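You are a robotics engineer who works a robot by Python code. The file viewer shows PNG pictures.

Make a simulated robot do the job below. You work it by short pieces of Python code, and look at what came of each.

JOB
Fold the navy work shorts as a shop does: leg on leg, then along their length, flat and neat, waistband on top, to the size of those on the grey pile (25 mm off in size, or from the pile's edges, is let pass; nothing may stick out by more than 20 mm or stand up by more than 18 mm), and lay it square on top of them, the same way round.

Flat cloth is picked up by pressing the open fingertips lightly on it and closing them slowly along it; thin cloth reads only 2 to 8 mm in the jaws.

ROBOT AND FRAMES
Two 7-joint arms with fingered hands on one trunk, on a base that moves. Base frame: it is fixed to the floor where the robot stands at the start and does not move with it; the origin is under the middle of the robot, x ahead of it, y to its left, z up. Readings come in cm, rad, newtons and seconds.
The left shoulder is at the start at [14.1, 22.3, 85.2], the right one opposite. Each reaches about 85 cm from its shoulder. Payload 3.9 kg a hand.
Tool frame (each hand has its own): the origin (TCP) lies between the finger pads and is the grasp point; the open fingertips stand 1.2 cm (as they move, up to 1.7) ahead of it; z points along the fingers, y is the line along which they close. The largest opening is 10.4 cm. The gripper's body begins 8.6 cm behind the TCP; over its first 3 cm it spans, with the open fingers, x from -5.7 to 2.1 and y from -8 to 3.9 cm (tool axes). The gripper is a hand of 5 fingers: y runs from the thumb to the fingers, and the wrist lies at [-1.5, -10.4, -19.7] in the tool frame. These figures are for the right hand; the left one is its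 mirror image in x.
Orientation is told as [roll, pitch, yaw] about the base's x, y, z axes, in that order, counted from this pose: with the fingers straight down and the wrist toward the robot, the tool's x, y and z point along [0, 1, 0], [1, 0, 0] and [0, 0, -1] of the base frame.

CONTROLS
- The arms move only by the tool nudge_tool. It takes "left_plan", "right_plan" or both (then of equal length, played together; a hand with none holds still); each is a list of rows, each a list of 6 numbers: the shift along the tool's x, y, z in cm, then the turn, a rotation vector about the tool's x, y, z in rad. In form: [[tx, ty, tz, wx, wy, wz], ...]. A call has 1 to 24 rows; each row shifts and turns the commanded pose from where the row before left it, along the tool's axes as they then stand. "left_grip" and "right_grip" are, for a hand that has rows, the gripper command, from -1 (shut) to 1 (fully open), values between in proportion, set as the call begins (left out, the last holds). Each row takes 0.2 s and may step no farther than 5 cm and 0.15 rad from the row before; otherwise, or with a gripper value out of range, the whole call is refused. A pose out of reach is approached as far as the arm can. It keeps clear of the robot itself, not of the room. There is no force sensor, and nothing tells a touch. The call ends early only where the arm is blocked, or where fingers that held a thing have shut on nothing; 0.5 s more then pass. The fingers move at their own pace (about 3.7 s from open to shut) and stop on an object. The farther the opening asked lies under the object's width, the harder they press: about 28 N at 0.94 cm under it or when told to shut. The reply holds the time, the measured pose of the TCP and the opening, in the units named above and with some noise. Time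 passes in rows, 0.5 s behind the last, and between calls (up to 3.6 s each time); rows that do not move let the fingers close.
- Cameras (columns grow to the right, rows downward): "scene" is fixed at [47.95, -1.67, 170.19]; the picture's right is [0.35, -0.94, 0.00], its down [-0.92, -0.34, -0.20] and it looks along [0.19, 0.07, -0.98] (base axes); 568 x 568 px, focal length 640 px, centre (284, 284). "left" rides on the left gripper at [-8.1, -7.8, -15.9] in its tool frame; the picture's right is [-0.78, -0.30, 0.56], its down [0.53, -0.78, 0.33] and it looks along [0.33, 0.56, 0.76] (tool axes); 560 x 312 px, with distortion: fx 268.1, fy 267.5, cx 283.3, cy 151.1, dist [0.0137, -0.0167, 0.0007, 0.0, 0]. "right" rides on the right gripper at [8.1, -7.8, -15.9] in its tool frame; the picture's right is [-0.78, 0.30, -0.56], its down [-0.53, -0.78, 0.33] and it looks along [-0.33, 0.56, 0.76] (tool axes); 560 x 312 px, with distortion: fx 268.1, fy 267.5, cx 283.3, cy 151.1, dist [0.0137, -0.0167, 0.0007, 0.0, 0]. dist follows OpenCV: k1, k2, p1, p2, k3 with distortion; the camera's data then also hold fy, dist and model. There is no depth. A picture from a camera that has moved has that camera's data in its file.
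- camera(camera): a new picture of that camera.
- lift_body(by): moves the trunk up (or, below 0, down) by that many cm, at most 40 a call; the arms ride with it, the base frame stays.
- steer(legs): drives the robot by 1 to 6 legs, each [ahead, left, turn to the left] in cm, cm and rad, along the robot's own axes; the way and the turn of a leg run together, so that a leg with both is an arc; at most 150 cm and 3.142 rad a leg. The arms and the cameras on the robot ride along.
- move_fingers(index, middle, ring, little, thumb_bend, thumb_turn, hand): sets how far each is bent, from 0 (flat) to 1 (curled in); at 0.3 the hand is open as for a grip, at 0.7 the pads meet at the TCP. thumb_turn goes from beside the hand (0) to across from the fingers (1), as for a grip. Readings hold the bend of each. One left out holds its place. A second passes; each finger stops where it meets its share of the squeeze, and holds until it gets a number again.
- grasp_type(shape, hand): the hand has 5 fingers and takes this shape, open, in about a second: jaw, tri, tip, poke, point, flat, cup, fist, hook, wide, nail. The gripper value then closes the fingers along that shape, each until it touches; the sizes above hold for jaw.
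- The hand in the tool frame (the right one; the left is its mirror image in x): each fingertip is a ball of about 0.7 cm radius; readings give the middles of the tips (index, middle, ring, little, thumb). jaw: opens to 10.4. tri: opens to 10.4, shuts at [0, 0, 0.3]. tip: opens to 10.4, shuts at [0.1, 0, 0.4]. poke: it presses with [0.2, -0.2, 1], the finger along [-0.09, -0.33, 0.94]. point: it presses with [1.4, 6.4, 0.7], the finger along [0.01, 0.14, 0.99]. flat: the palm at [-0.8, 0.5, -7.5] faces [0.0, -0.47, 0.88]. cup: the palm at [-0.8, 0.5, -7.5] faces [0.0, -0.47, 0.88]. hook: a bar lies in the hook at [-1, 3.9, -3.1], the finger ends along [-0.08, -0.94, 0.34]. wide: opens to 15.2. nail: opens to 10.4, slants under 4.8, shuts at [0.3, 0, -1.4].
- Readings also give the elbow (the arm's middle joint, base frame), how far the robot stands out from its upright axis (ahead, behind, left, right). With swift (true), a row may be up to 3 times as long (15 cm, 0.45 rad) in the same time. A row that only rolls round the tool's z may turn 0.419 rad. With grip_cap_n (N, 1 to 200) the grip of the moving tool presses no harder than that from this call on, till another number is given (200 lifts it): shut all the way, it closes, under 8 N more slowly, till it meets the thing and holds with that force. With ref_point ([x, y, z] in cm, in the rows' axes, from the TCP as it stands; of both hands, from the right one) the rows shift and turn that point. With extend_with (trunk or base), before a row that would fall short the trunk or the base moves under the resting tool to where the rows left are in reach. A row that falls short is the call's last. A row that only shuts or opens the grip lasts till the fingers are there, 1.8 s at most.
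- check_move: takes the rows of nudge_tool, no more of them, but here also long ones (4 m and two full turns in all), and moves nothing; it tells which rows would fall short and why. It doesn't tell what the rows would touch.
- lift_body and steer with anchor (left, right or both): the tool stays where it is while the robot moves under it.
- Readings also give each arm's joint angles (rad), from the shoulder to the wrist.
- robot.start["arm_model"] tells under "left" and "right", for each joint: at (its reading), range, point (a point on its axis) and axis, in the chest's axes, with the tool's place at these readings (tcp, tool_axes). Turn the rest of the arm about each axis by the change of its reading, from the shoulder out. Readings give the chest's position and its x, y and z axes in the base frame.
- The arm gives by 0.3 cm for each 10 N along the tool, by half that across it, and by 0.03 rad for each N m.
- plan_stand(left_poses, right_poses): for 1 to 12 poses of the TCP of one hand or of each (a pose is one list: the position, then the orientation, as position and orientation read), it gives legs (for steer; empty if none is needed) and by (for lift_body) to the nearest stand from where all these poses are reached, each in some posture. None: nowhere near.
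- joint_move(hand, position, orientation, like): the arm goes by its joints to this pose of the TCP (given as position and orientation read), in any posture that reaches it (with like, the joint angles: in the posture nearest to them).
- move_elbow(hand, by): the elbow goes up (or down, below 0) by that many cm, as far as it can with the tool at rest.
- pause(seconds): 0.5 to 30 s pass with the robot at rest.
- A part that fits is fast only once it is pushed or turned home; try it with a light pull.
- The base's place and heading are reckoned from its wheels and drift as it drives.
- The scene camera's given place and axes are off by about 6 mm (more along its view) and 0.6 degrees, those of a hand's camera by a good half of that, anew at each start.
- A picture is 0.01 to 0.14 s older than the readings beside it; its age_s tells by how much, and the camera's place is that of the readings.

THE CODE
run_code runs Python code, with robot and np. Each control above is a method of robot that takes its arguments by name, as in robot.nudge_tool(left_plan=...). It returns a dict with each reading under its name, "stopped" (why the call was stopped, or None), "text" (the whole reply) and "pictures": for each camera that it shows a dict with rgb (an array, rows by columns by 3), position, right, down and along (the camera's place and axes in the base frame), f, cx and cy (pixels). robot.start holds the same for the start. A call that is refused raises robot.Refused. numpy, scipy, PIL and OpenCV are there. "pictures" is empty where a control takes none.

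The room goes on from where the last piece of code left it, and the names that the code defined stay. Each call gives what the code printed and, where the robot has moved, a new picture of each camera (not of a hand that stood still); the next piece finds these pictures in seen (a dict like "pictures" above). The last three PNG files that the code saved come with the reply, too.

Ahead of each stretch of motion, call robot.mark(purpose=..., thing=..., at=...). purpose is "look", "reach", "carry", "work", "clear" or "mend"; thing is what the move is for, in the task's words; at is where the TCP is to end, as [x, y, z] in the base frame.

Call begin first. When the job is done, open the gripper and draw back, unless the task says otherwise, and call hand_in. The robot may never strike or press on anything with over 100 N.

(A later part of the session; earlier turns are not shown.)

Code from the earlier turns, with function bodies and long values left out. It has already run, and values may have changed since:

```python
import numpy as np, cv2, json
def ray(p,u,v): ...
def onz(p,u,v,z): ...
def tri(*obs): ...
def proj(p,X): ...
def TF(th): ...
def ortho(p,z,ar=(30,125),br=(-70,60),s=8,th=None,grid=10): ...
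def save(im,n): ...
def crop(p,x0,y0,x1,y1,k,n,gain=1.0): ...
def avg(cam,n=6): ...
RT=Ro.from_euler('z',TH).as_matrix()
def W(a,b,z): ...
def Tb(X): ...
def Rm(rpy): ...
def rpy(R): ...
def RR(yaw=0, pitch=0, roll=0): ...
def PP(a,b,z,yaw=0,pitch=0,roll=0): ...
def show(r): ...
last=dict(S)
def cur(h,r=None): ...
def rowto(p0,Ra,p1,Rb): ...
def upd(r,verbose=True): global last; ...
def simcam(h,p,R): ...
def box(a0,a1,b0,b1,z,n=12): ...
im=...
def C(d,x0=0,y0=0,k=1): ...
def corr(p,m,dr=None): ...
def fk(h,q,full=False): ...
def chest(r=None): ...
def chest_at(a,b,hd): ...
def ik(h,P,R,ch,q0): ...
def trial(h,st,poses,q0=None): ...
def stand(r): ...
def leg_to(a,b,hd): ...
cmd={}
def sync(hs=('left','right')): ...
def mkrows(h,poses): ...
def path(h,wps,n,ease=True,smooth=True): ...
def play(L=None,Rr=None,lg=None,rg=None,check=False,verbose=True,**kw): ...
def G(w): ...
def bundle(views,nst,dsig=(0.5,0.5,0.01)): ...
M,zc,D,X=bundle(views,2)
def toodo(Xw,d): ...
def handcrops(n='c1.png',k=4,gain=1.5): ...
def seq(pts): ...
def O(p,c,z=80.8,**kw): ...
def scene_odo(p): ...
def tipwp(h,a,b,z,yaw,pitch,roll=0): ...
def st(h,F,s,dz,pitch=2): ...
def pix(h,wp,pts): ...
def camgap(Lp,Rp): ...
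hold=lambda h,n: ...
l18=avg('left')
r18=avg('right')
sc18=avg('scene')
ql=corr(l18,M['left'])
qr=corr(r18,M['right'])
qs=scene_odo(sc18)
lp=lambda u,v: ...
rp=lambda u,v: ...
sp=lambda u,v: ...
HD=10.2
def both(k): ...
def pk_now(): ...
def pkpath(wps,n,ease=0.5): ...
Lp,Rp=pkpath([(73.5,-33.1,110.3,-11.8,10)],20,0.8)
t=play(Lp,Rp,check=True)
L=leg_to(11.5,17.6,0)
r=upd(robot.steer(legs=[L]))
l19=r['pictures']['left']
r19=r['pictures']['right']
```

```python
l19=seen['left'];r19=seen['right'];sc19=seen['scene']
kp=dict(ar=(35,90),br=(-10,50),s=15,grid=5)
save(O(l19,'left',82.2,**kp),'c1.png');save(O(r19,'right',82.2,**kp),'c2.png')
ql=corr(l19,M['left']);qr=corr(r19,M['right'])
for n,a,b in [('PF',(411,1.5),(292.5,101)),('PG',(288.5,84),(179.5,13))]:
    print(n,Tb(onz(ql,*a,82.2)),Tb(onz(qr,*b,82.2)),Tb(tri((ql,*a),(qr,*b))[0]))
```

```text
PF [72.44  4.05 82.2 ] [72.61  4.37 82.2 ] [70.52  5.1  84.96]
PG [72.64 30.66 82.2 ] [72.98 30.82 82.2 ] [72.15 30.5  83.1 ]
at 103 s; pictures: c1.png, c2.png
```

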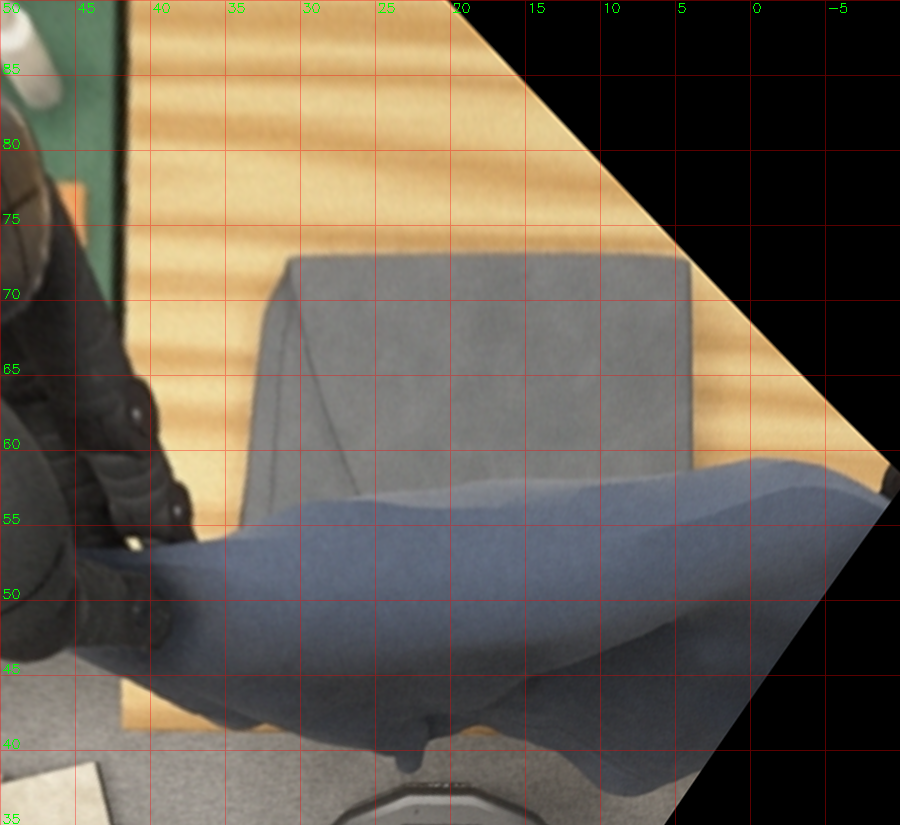

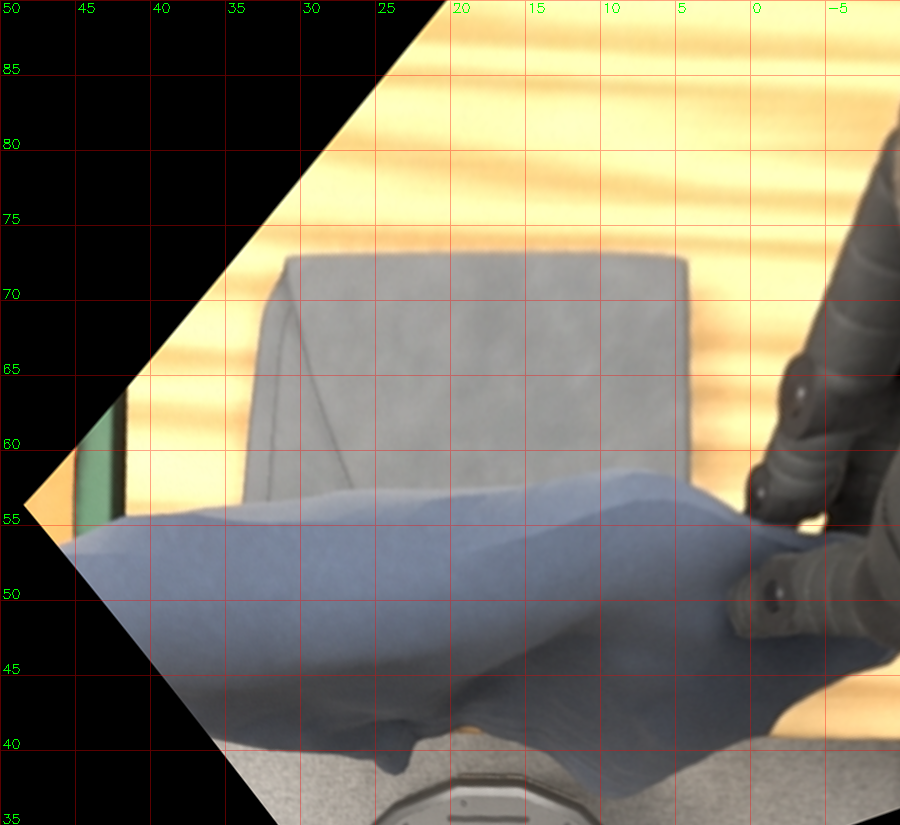

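```python
sync();print(pk_now())
Lp,Rp=pkpath([(46.5,17.7,102.5,1.8,13),(53,17.7,95,1.8,20),(61,17.7,89.5,1.8,26),(67,17.7,86.8,1.8,30)],22,0.4)
t=play(Lp,Rp,check=True)
if 'every row is in reach' in t:
    robot.mark(purpose='carry',thing='folded navy work shorts onto the grey pile',at=[float(x) for x in Rp[-1][0]])
    r=play(Lp,Rp)
    l20=avg('left',3);r20=avg('right',3);sc20=avg('scene',3)
    save(O(l20,'left',84,**kp),'c1.png');save(O(r20,'right',84,**kp),'c2.png');crop(sc20,0,170,170,460,4,'c3.png',1.5)
```

```text
[np.float64(44.49323731425889), np.float64(19.087177195621162), np.float64(110.315), np.float64(1.7362825612928887), np.float64(9.912169855763244)]
max step [(np.float64(1.99), np.float64(0.026)), (np.float64(1.99), np.float64(0.026))]
every row is in reach
left fingertips at the last pose, as now bent (base frame): [[49.9, 52.1, 86.2], [49.0, 53.9, 86.0], [48.3, 55.2, 86.4], [48.1, 56.9, 87.5], [48.3, 52.2, 87.2]]
right fingertips at the last pose, as now bent (base frame): [[58.4, 35.2, 86.1], [58.8, 33.2, 86.3], [59.5, 31.9, 86.7], [60.8, 30.8, 87.5], [57.0, 34.8, 87.1]]
left abz [66.74 27.84 86.79] roll/pitch/yaw [-4.13 29.91  1.52] w 0.0 q [1.58, 0.319, -1.845, 1.089, 1.628, -1.18, 0.852] elbow [ 44.64  49.69 116.7 ]
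right abz [67.26  7.56 86.83] roll/pitch/yaw [ 2.81 30.02  1.98] w 0.0 q [1.573, 0.328, -1.831, 1.04, -1.508, 1.199, -2.44] elbow [ 43.98 -12.16 116.5 ]
t 109.3 base [10.98 19.21] -0.7 chest [  8.97  19.21 118.15] [0.0337, 0.0147, 0.9993] travel [-29.7, 9.4] out [65.0, 37.0, 38.0, 39.0] stopped None
left meas-cmd [ 0.06 -0.05 -0.01] rot [-0.11 -0.09 -0.22] w 0.0 bend [0.69, 0.7, 0.71, 0.72, 0.67, 1.0] tips [[-0.67, 0.35, 0.44], [1.29, 0.43, 0.37], [2.89, 0.28, 0.1], [4.29, 0.26, -1.2], [0.11, -1.31, 0.3]]
right meas-cmd [-0.06  0.06  0.03] rot [-0.17  0.02  0.27] w 0.0 bend [0.66, 0.71, 0.72, 0.72, 0.69, 0.97] tips [[0.69, 0.74, 0.55], [-1.26, 0.16, 0.33], [-2.82, 0.0, 0.02], [-4.3, 0.22, -1.22], [0.88, -1.21, 0.31]]
at 109 s; pictures: scene, right, left, c1.png, c2.png, c3.png
```

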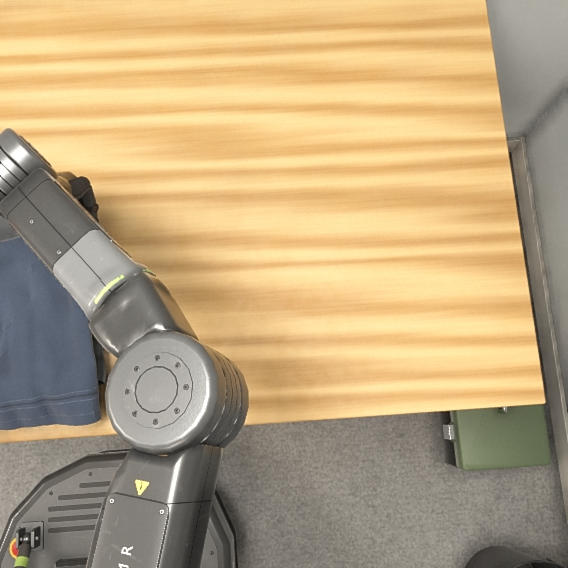

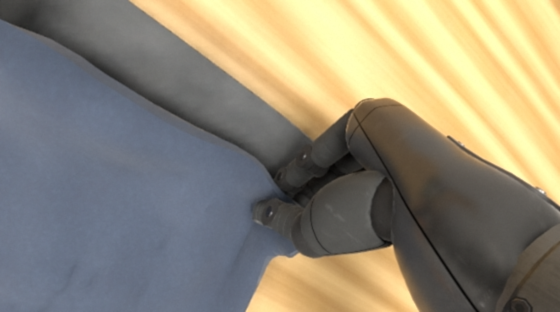

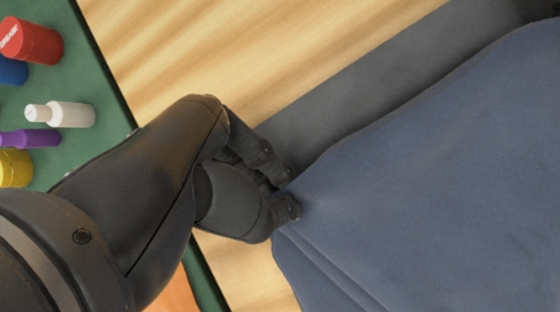

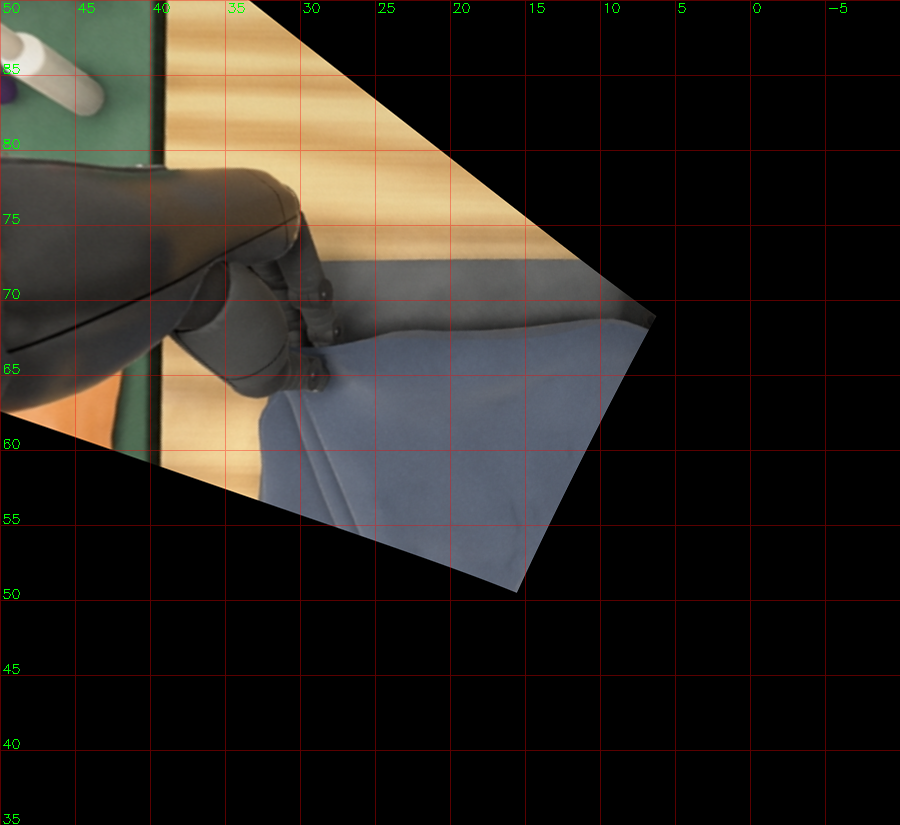

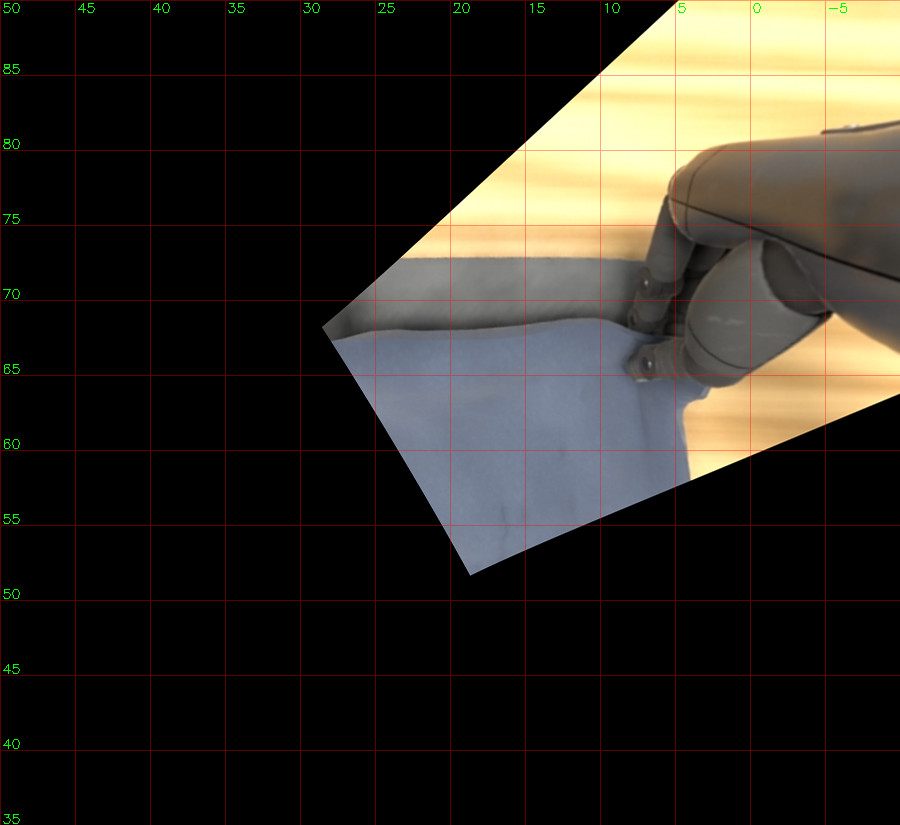

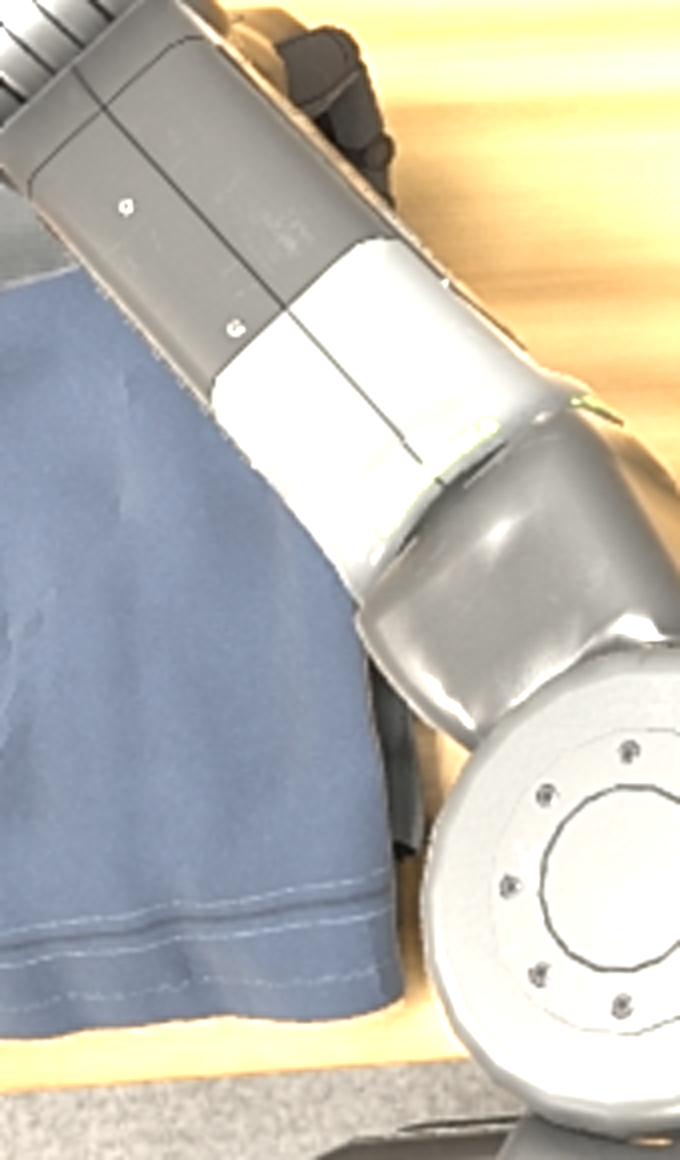

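```python
Lp,Rp=pkpath([(69.5,17.6,85.5,1.3,32),(71.0,17.5,84.8,1.0,33)],7,0.5)
t=play(Lp,Rp,check=True)
if 'every row is in reach' in t:
    robot.mark(purpose='carry',thing='folded navy work shorts onto the grey pile',at=[float(x) for x in Rp[-1][0]])
    r=play(Lp,Rp)
    l21=avg('left',3);r21=avg('right',3);sc21=avg('scene',3)
    save(O(l21,'left',83.5,**kp),'c1.png');save(O(r21,'right',83.5,**kp),'c2.png');crop(sc21,0,170,170,460,4,'c3.png',1.5)
```

```text
max step [(np.float64(0.84), np.float64(0.01)), (np.float64(0.79), np.float64(0.01))]
every row is in reach
left fingertips at the last pose, as now bent (base frame): [[53.7, 53.6, 84.2], [52.9, 55.4, 84.0], [52.2, 56.8, 84.4], [52.1, 58.5, 85.4], [52.2, 53.8, 85.2]]
right fingertips at the last pose, as now bent (base frame): [[61.9, 36.6, 84.0], [62.3, 34.6, 84.4], [63.1, 33.2, 84.7], [64.4, 32.2, 85.5], [60.5, 36.1, 85.3]]
left abz [70.88 27.64 84.83] roll/pitch/yaw [-4.01 33.12  1.06] w 0.0 q [1.48, 0.099, -1.777, 0.572, 1.703, -1.258, 0.536] elbow [ 45.34  42.47 113.6 ]
right abz [71.22  7.35 84.85] roll/pitch/yaw [ 3.38 33.12  1.23] w 0.0 q [1.478, 0.105, -1.777, 0.513, -1.422, 1.269, -2.735] elbow [ 44.92  -4.91 113.5 ]
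t 111.2 base [10.98 19.21] -0.7 chest [  8.98  19.21 118.15] [0.0339, 0.0147, 0.9993] travel [-29.7, 9.4] out [69.0, 37.0, 31.0, 31.0] stopped None
left meas-cmd [ 0.06 -0.06  0.03] rot [-0.01  0.12  0.07] w 0.0 bend [0.69, 0.7, 0.71, 0.72, 0.67, 1.0] tips [[-0.67, 0.35, 0.44], [1.29, 0.43, 0.37], [2.89, 0.28, 0.1], [4.29, 0.26, -1.2], [0.11, -1.31, 0.3]]
right meas-cmd [0.04 0.04 0.05] rot [0.32 0.12 0.02] w 0.0 bend [0.66, 0.71, 0.72, 0.72, 0.69, 0.97] tips [[0.69, 0.74, 0.55], [-1.26, 0.16, 0.33], [-2.82, 0.0, 0.02], [-4.3, 0.22, -1.22], [0.9, -1.25, 0.38]]
at 111 s; pictures: scene, right, left, c1.png, c2.png, c3.png
```

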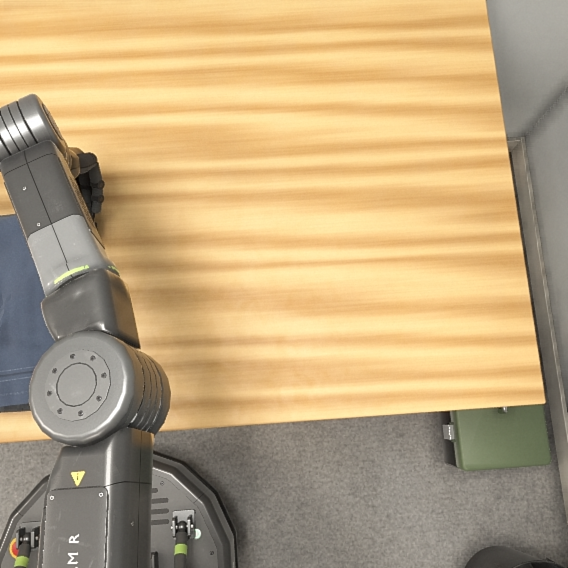

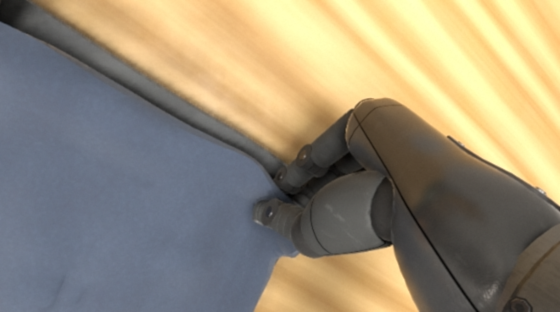

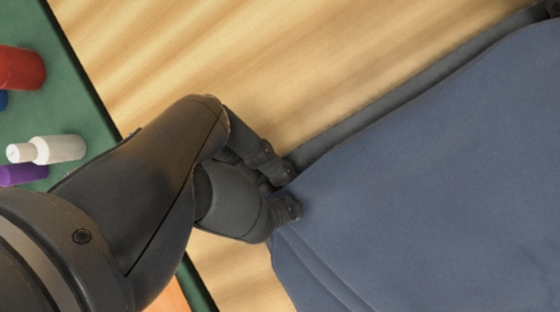

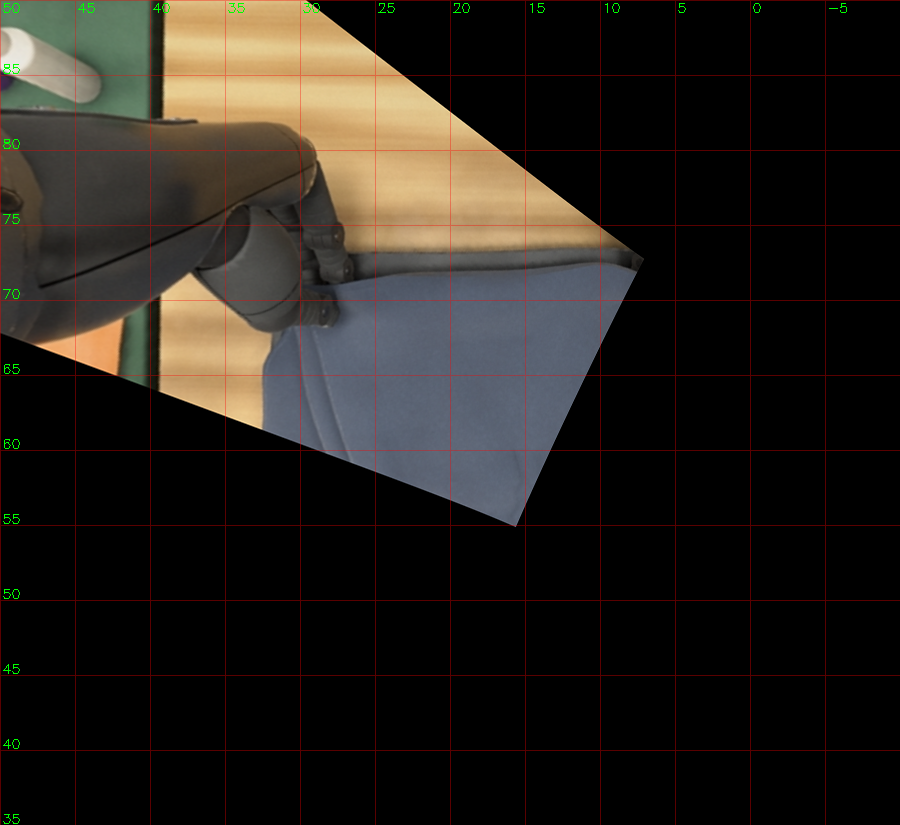

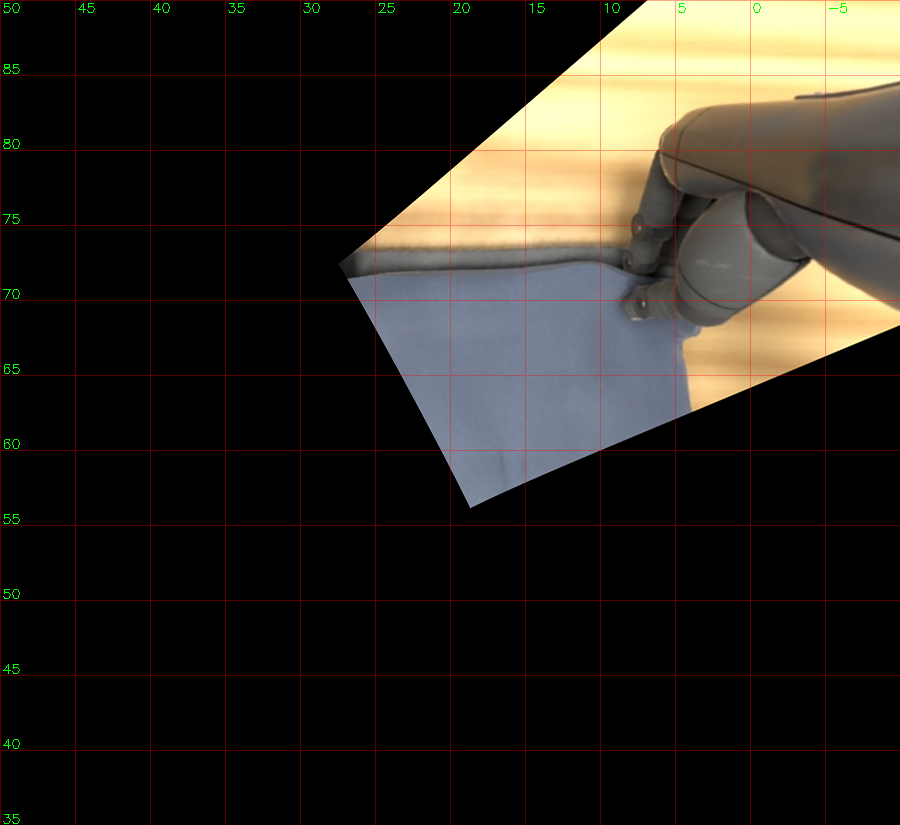

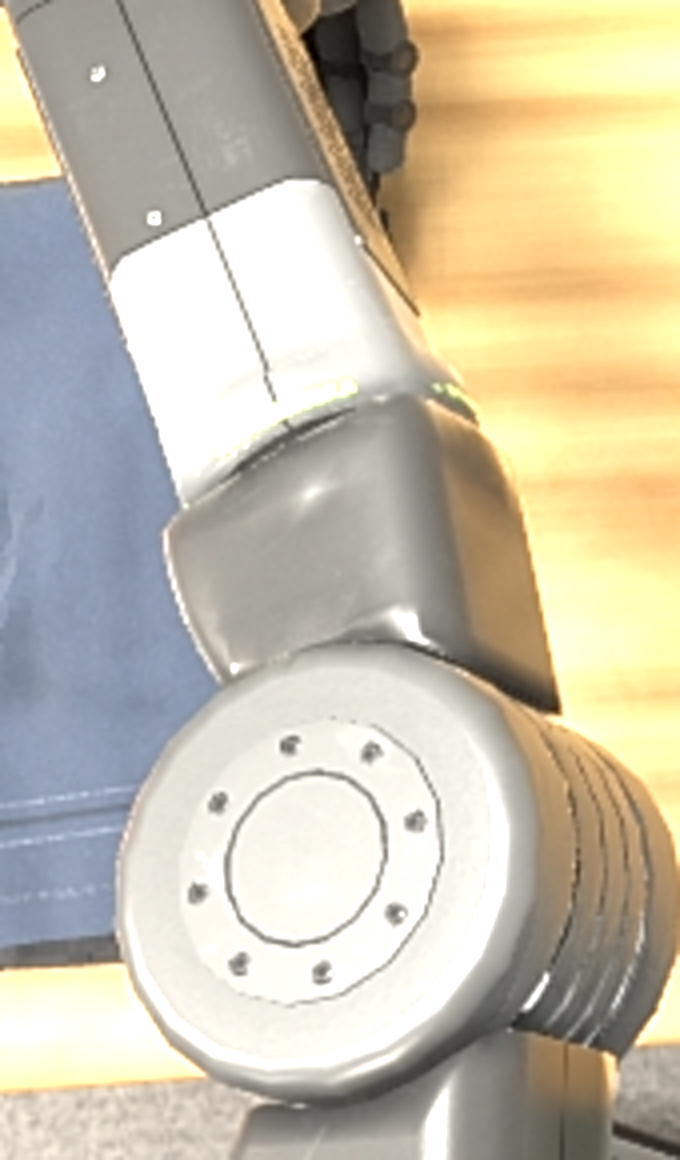

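```python
ks=[(71.0,17.5,84.85,1,33),(71.05,17.5,85.0,1,32),(71.1,17.5,85.2,1,31),(71.2,17.5,85.4,1,30),(71.4,17.5,85.6,1,28),(71.7,17.5,85.9,1,26),(72.1,17.5,86.6,1,23),(72.4,17.5,88,1,20),(72.4,17.5,90,1,17),(71.5,17.5,93,1,15)]
P=[both(k) for k in ks];Lp=[p[0] for p in P];Rp=[p[1] for p in P]
c0=dict(cmd);cmd['left']=Lp[-1];cmd['right']=Rp[-1]
Lp+=path('left',[(58,32,104,0,18,0)],7,ease=False);Rp+=path('right',[(58,0,104,0,18,0)],7,ease=False)
cmd.update(c0)
for h,wp in(('left',(58,32,104,0,18,0)),('right',(58,0,104,0,18,0))): print(pix(h,wp,[(73,4,84),(73,31,84),(46.5,4,84),(46.5,23,84),(52,34,83)]).tolist())
t=play(Lp,Rp,check=True)
if 'every row is in reach' in t:
    robot.mark(purpose='clear',thing='folded navy work shorts',at=[float(x) for x in Rp[-1][0]])
    r=play(Lp,Rp,G(3.6),G(3.6))
    l22=avg('left');r22=avg('right');sc22=avg('scene')
    save(O(l22,'left',83.5,**kp),'c1.png');save(O(r22,'right',83.5,**kp),'c2.png');crop(sc22,0,170,170,460,4,'c3.png',1.5)
```

```text
[[482.0, -35.0], [303.0, 97.0], [661.0, 149.0], [470.0, 237.0], [361.0, 232.0]]
[[248.0, 85.0], [60.0, -53.0], [138.0, 255.0], [-43.0, 176.0], [-104.0, 72.0]]
max step [(np.float64(3.13), np.float64(0.052)), (np.float64(3.13), np.float64(0.052))]
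every row is in reach
left fingertips at the last pose, as now bent (base frame): [[40.3, 52.4, 103.3], [39.6, 54.2, 103.3], [38.8, 55.5, 103.8], [38.6, 57.1, 105.0], [38.6, 52.5, 104.1]]
right fingertips at the last pose, as now bent (base frame): [[53.1, 24.6, 103.3], [53.4, 22.6, 103.6], [54.0, 21.2, 104.0], [55.1, 20.1, 105.1], [51.4, 24.1, 104.0]]
left abz [ 57.9   31.96 104.  ] roll/pitch/yaw [-0.23 17.82 -0.37] w 3.67 q [1.997, 0.651, -1.836, 1.794, 1.564, -1.335, 1.143] elbow [ 38.44  59.59 128.1 ]
right abz [ 57.84   0.1  104.06] roll/pitch/yaw [ 0.17 17.7  -0.03] w 3.64 q [1.998, 0.791, -1.838, 1.812, -1.585, 1.335, -2.131] elbow [ 35.04 -25.24 127.  ]
t 116.5 base [10.98 19.21] -0.7 chest [  8.83  19.18 118.22] [0.0324, 0.0139, 0.9994] travel [-29.7, 9.4] out [54.0, 37.0, 48.0, 52.0] stopped None
left meas-cmd [-0.1  -0.04  0.  ] rot [-0.22 -0.18 -0.3 ] w 3.67 bend [0.56, 0.56, 0.56, 0.57, 0.56, 1.0] tips [[-0.61, 2.52, 0.4], [1.15, 2.55, 0.41], [2.71, 2.55, 0.07], [4.3, 2.74, -1.28], [0.05, -2.62, 0.33]]
right meas-cmd [-0.16  0.1   0.06] rot [ 0.16 -0.3  -0.08] w 3.64 bend [0.56, 0.56, 0.56, 0.57, 0.56, 1.0] tips [[0.67, 2.53, 0.37], [-1.1, 2.55, 0.39], [-2.69, 2.62, -0.07], [-4.32, 2.7, -1.38], [-0.03, -2.56, 0.37]]
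at 116 s; pictures: scene, right, left, c1.png, c2.png, c3.png
```

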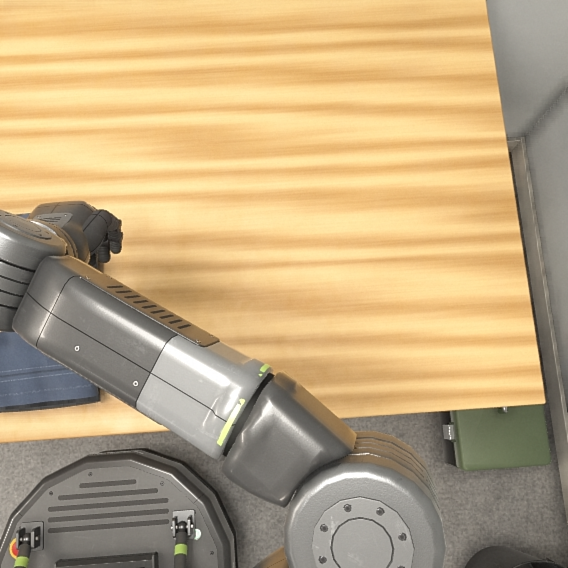

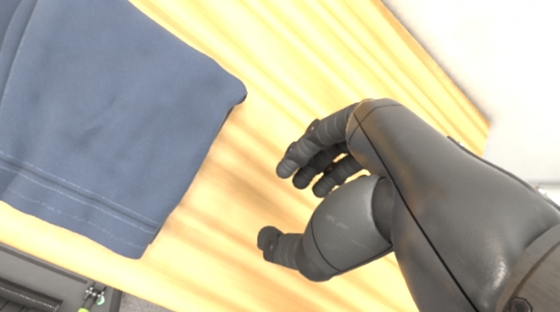

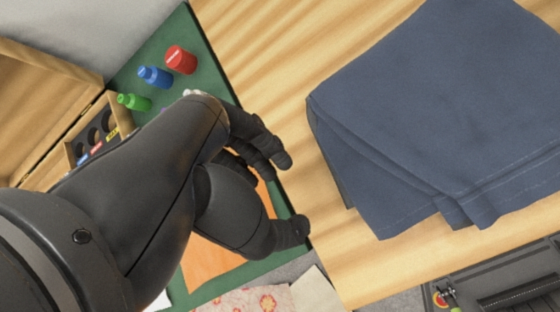

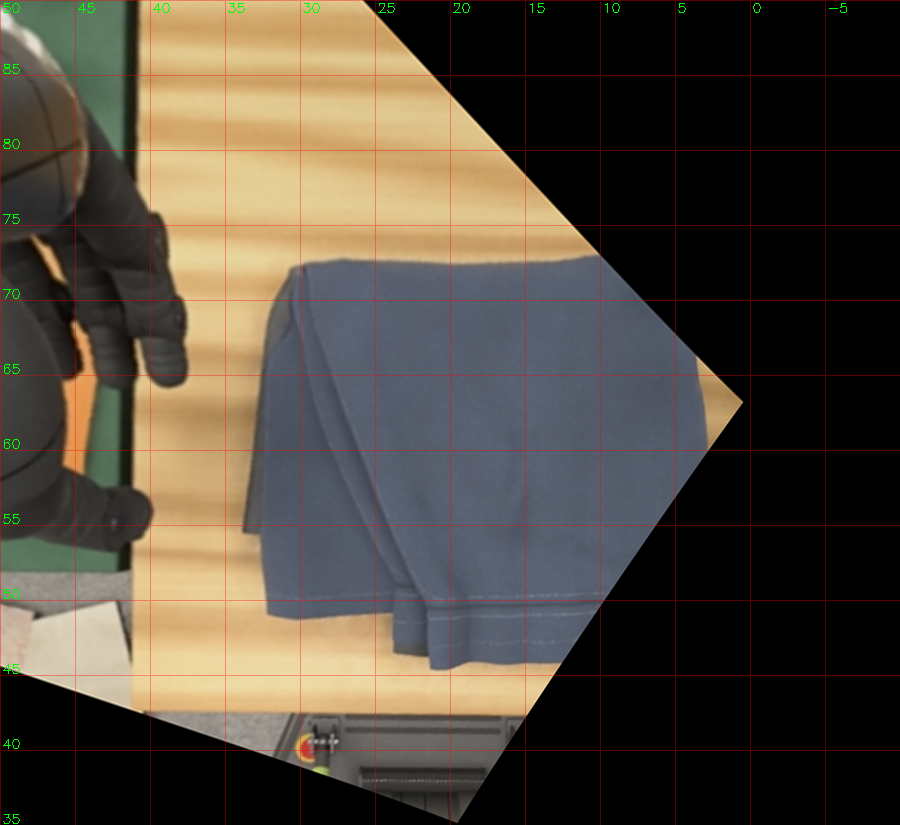

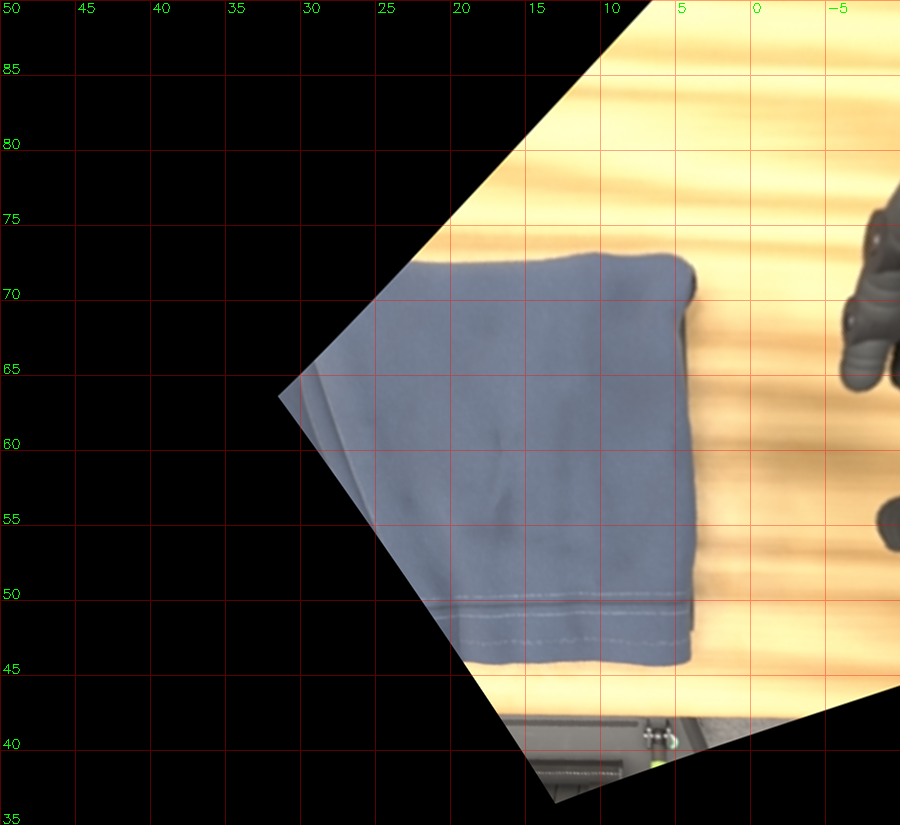

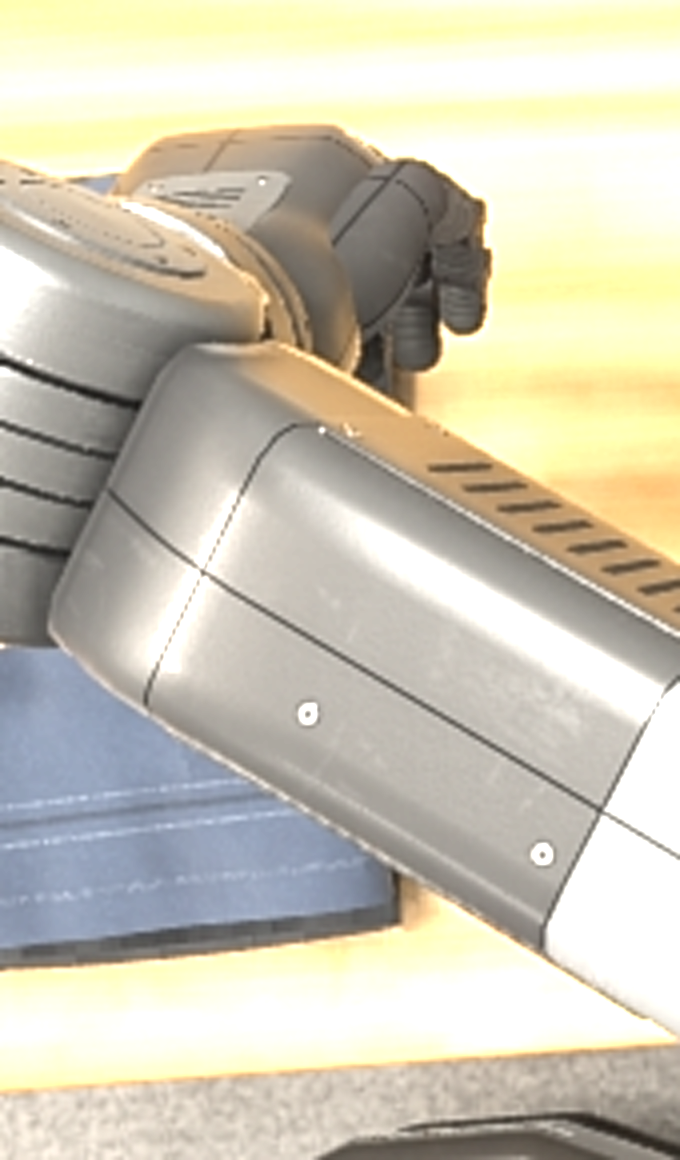

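```python
l22=avg('left',12);r22=avg('right',12);sc22=avg('scene',12)
crop(l22,295,0,560,260,4.5,'c1.png',1.9);crop(r22,0,0,265,275,4.5,'c2.png',1.15)
```

```text
at 116 s; pictures: c1.png, c2.png
```

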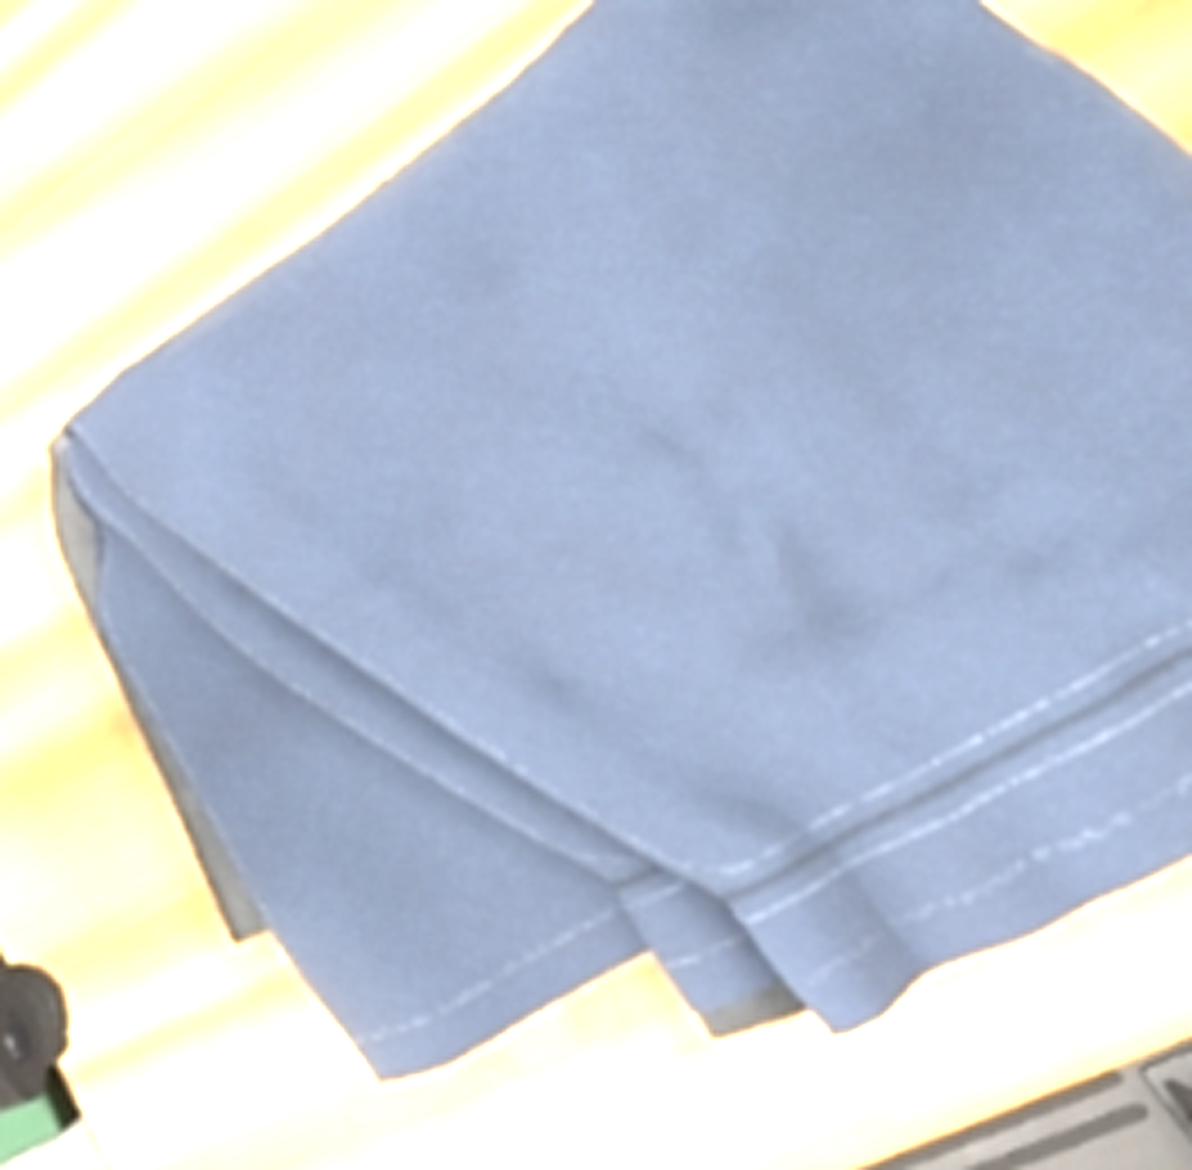

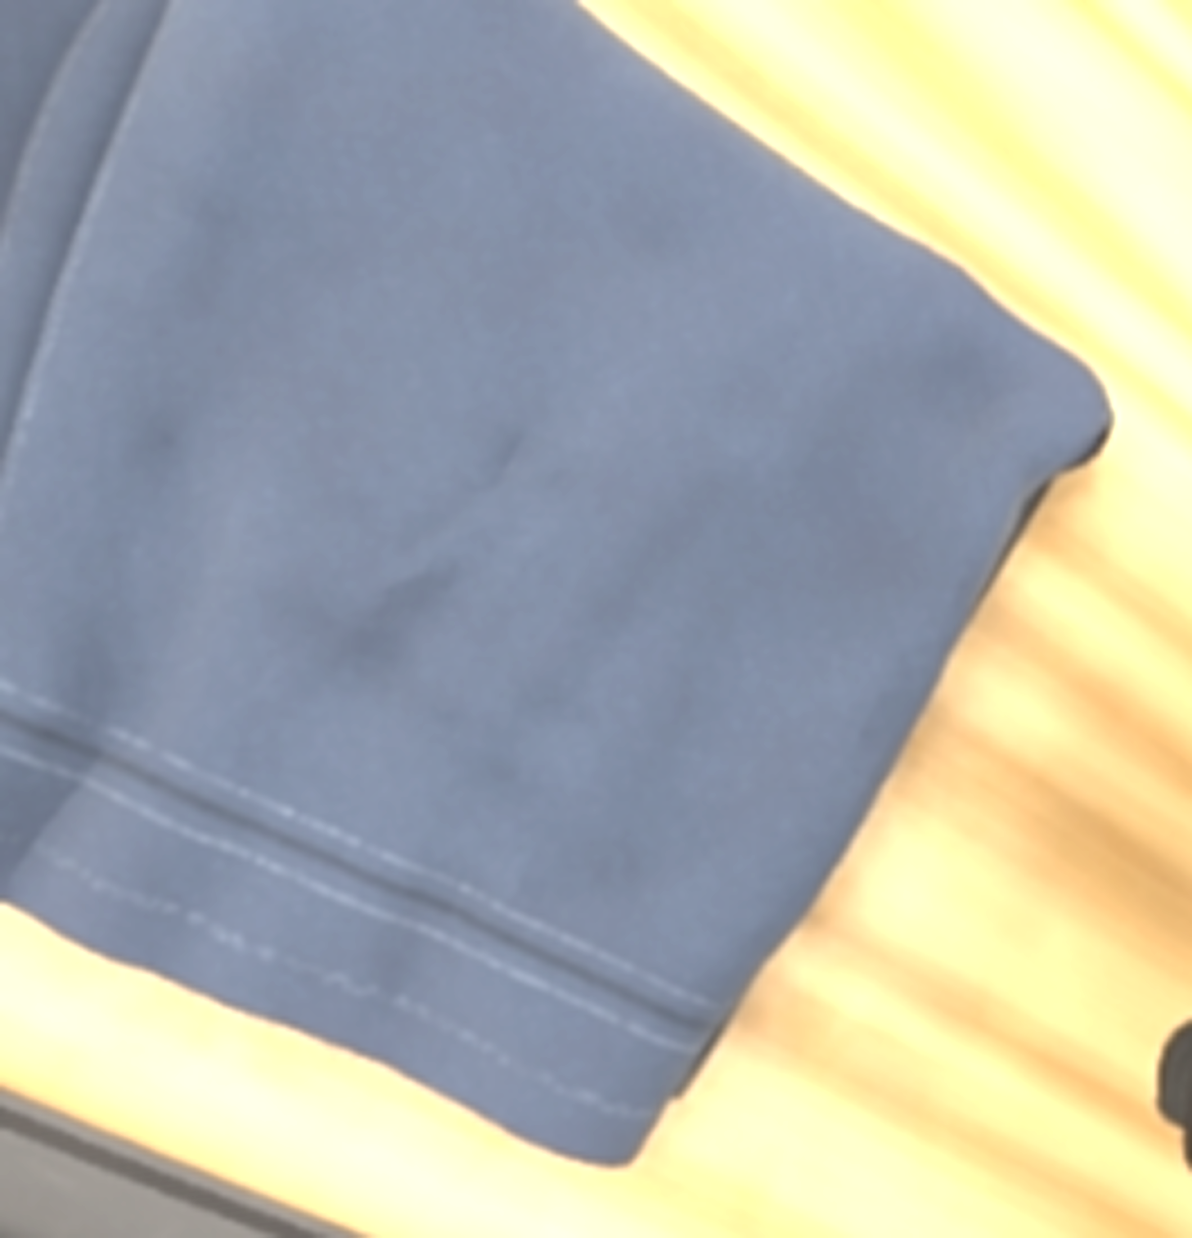

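```python
from scipy.ndimage import gaussian_filter
import matplotlib; matplotlib.use('Agg'); import matplotlib.pyplot as plt
def avgf(cam,n=16):
    ps=[robot.camera(camera=cam)['pictures'][cam] for i in range(n)]
    p=dict(ps[-1]);p['rgb']=np.mean([q['rgb'].astype(np.float32) for q in ps],0);return p
def sweep(qa,qb,zs,ar=(43,76),br=(0,36),s=10,win=1.3,lo=1.2):
    sc=[]
    for z in zs:
        F=[]
        for q in(qa,qb):
            im=ortho(q,z,ar,br,s,grid=0).astype(np.float32);g=np.log(im.mean(2)+5)
            m=((im[...,2]>im[...,0]*1.08)&(im.sum(2)>30)).astype(np.float32);m=cv2.erode(m,np.ones((5,5)))
            bl=lambda x,sg:gaussian_filter(x*m,sg)/(gaussian_filter(m,sg)+1e-6)
            F.append(((bl(g,0.12*s)-bl(g,lo*s))*m,m))
        m=F[0][1]*F[1][1];A=F[0][0]*m;B=F[1][0]*m;w=win*s
        sc.append(gaussian_filter(A*B,w)/np.sqrt(gaussian_filter(A*A,w)*gaussian_filter(B*B,w)+1e-14)*m)
    sc=np.array(sc);return zs[sc.argmax(0)],sc.max(0)
lf=avgf('left');rf=avgf('right')
zs=np.arange(81.5,89,0.15)
Z,Q=sweep(corr(lf,M['left']),corr(rf,M['right']),zs)
fig,ax=plt.subplots(1,2,figsize=(14,6))
im=ax[0].imshow(np.where(Q>0.35,Z,np.nan),extent=(36,0,43,76),cmap='turbo',vmin=82,vmax=88);plt.colorbar(im)
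im=ax[1].imshow(Q,extent=(36,0,43,76));plt.colorbar(im);plt.tight_layout();plt.savefig('h.png',dpi=90)
```

```text
Traceback (most recent call last):
  File "code57", line 3, in <module>
    import matplotlib; matplotlib.use('Agg'); import matplotlib.pyplot as plt
    ^^^^^^^^^^^^^^^^^
ModuleNotFoundError: No module named 'matplotlib'
at 116 s; pictures: none, as the robot has not moved
```

```python
from scipy.ndimage import gaussian_filter
def avgf(cam,n=16):
    ps=[robot.camera(camera=cam)['pictures'][cam] for i in range(n)]
    p=dict(ps[-1]);p['rgb']=np.mean([q['rgb'].astype(np.float32) for q in ps],0);return p
def sweep(qa,qb,zs,ar=(43,76),br=(0,36),s=10,win=1.3,lo=1.2):
    sc=[]
    for z in zs:
        F=[]
        for q in(qa,qb):
            im=ortho(q,z,ar,br,s,grid=0).astype(np.float32);g=np.log(np.maximum(im.mean(2),0)+5)
            m=((im[...,2]>im[...,0]*1.08)&(im.sum(2)>30)).astype(np.float32);m=cv2.erode(m,np.ones((5,5)))
            bl=lambda x,sg:gaussian_filter(x*m,sg)/(gaussian_filter(m,sg)+1e-6)
            F.append(((bl(g,0.12*s)-bl(g,lo*s))*m,m))
        m=F[0][1]*F[1][1];A=F[0][0]*m;B=F[1][0]*m;w=win*s
        sc.append(gaussian_filter(A*B,w)/np.sqrt(gaussian_filter(A*A,w)*gaussian_filter(B*B,w)+1e-14)*m)
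    sc=np.array(sc);return zs[sc.argmax(0)],sc.max(0)
def hmap(Z,Q,n,ar=(43,76),br=(0,36),s=10,qmin=0.35):
    im=cv2.applyColorMap(np.clip((Z-82)/6*255,0,255).astype(np.uint8),cv2.COLORMAP_TURBO)[...,::-1].copy();im[Q<qmin]=60
    k=3;im=cv2.resize(im,None,fx=k,fy=k,interpolation=cv2.INTER_NEAREST)
    for a in range(ar[0]+1,ar[1],2):
        cv2.putText(im,str(a),(0,int((ar[1]-a)*s*k)),0,0.45,(255,255,255),1)
        for b in range(br[0]+2,br[1]-1,2):
            i,j=int((ar[1]-a)*s),int((br[1]-b)*s)
            if Q[i,j]>=qmin: cv2.putText(im,'%.1f'%Z[i,j],(j*k-18,i*k+4),0,0.45,(0,0,0),1)
    for b in range(br[0]+2,br[1],2): cv2.putText(im,str(b),(int((br[1]-b)*s*k)-8,14),0,0.45,(255,255,255),1)
    save(im,n)
lf=avgf('left');rf=avgf('right')
zs=np.arange(81.5,89,0.15)
Z,Q=sweep(corr(lf,M['left']),corr(rf,M['right']),zs)
hmap(Z,Q,'h.png')
```

```text
at 116 s; pictures: h.png
```

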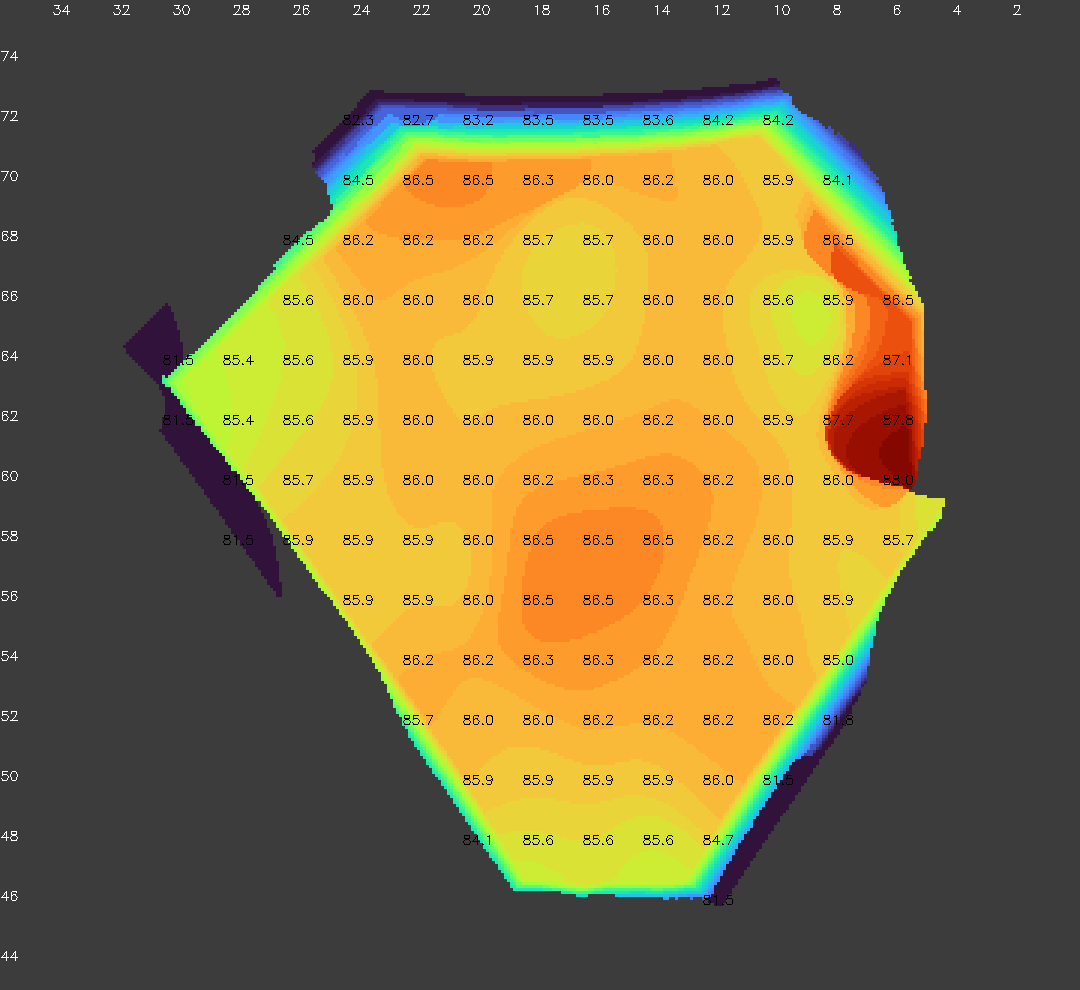

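```python
Z1,Q1=sweep(corr(l21,M['left']),corr(lf,M['left']),zs);hmap(Z1,Q1,'h1.png')
Z2,Q2=sweep(corr(r21,M['right']),corr(rf,M['right']),zs);hmap(Z2,Q2,'h2.png')
for p in(l21,lf,r21,rf): print(Tb(p['position']))
```

```text
[ 73.29  20.73 102.74]
[ 55.17  23.94 121.43]
[ 73.45  14.57 102.75]
[ 55.27   8.19 121.52]
at 116 s; pictures: h1.png, h2.png
```

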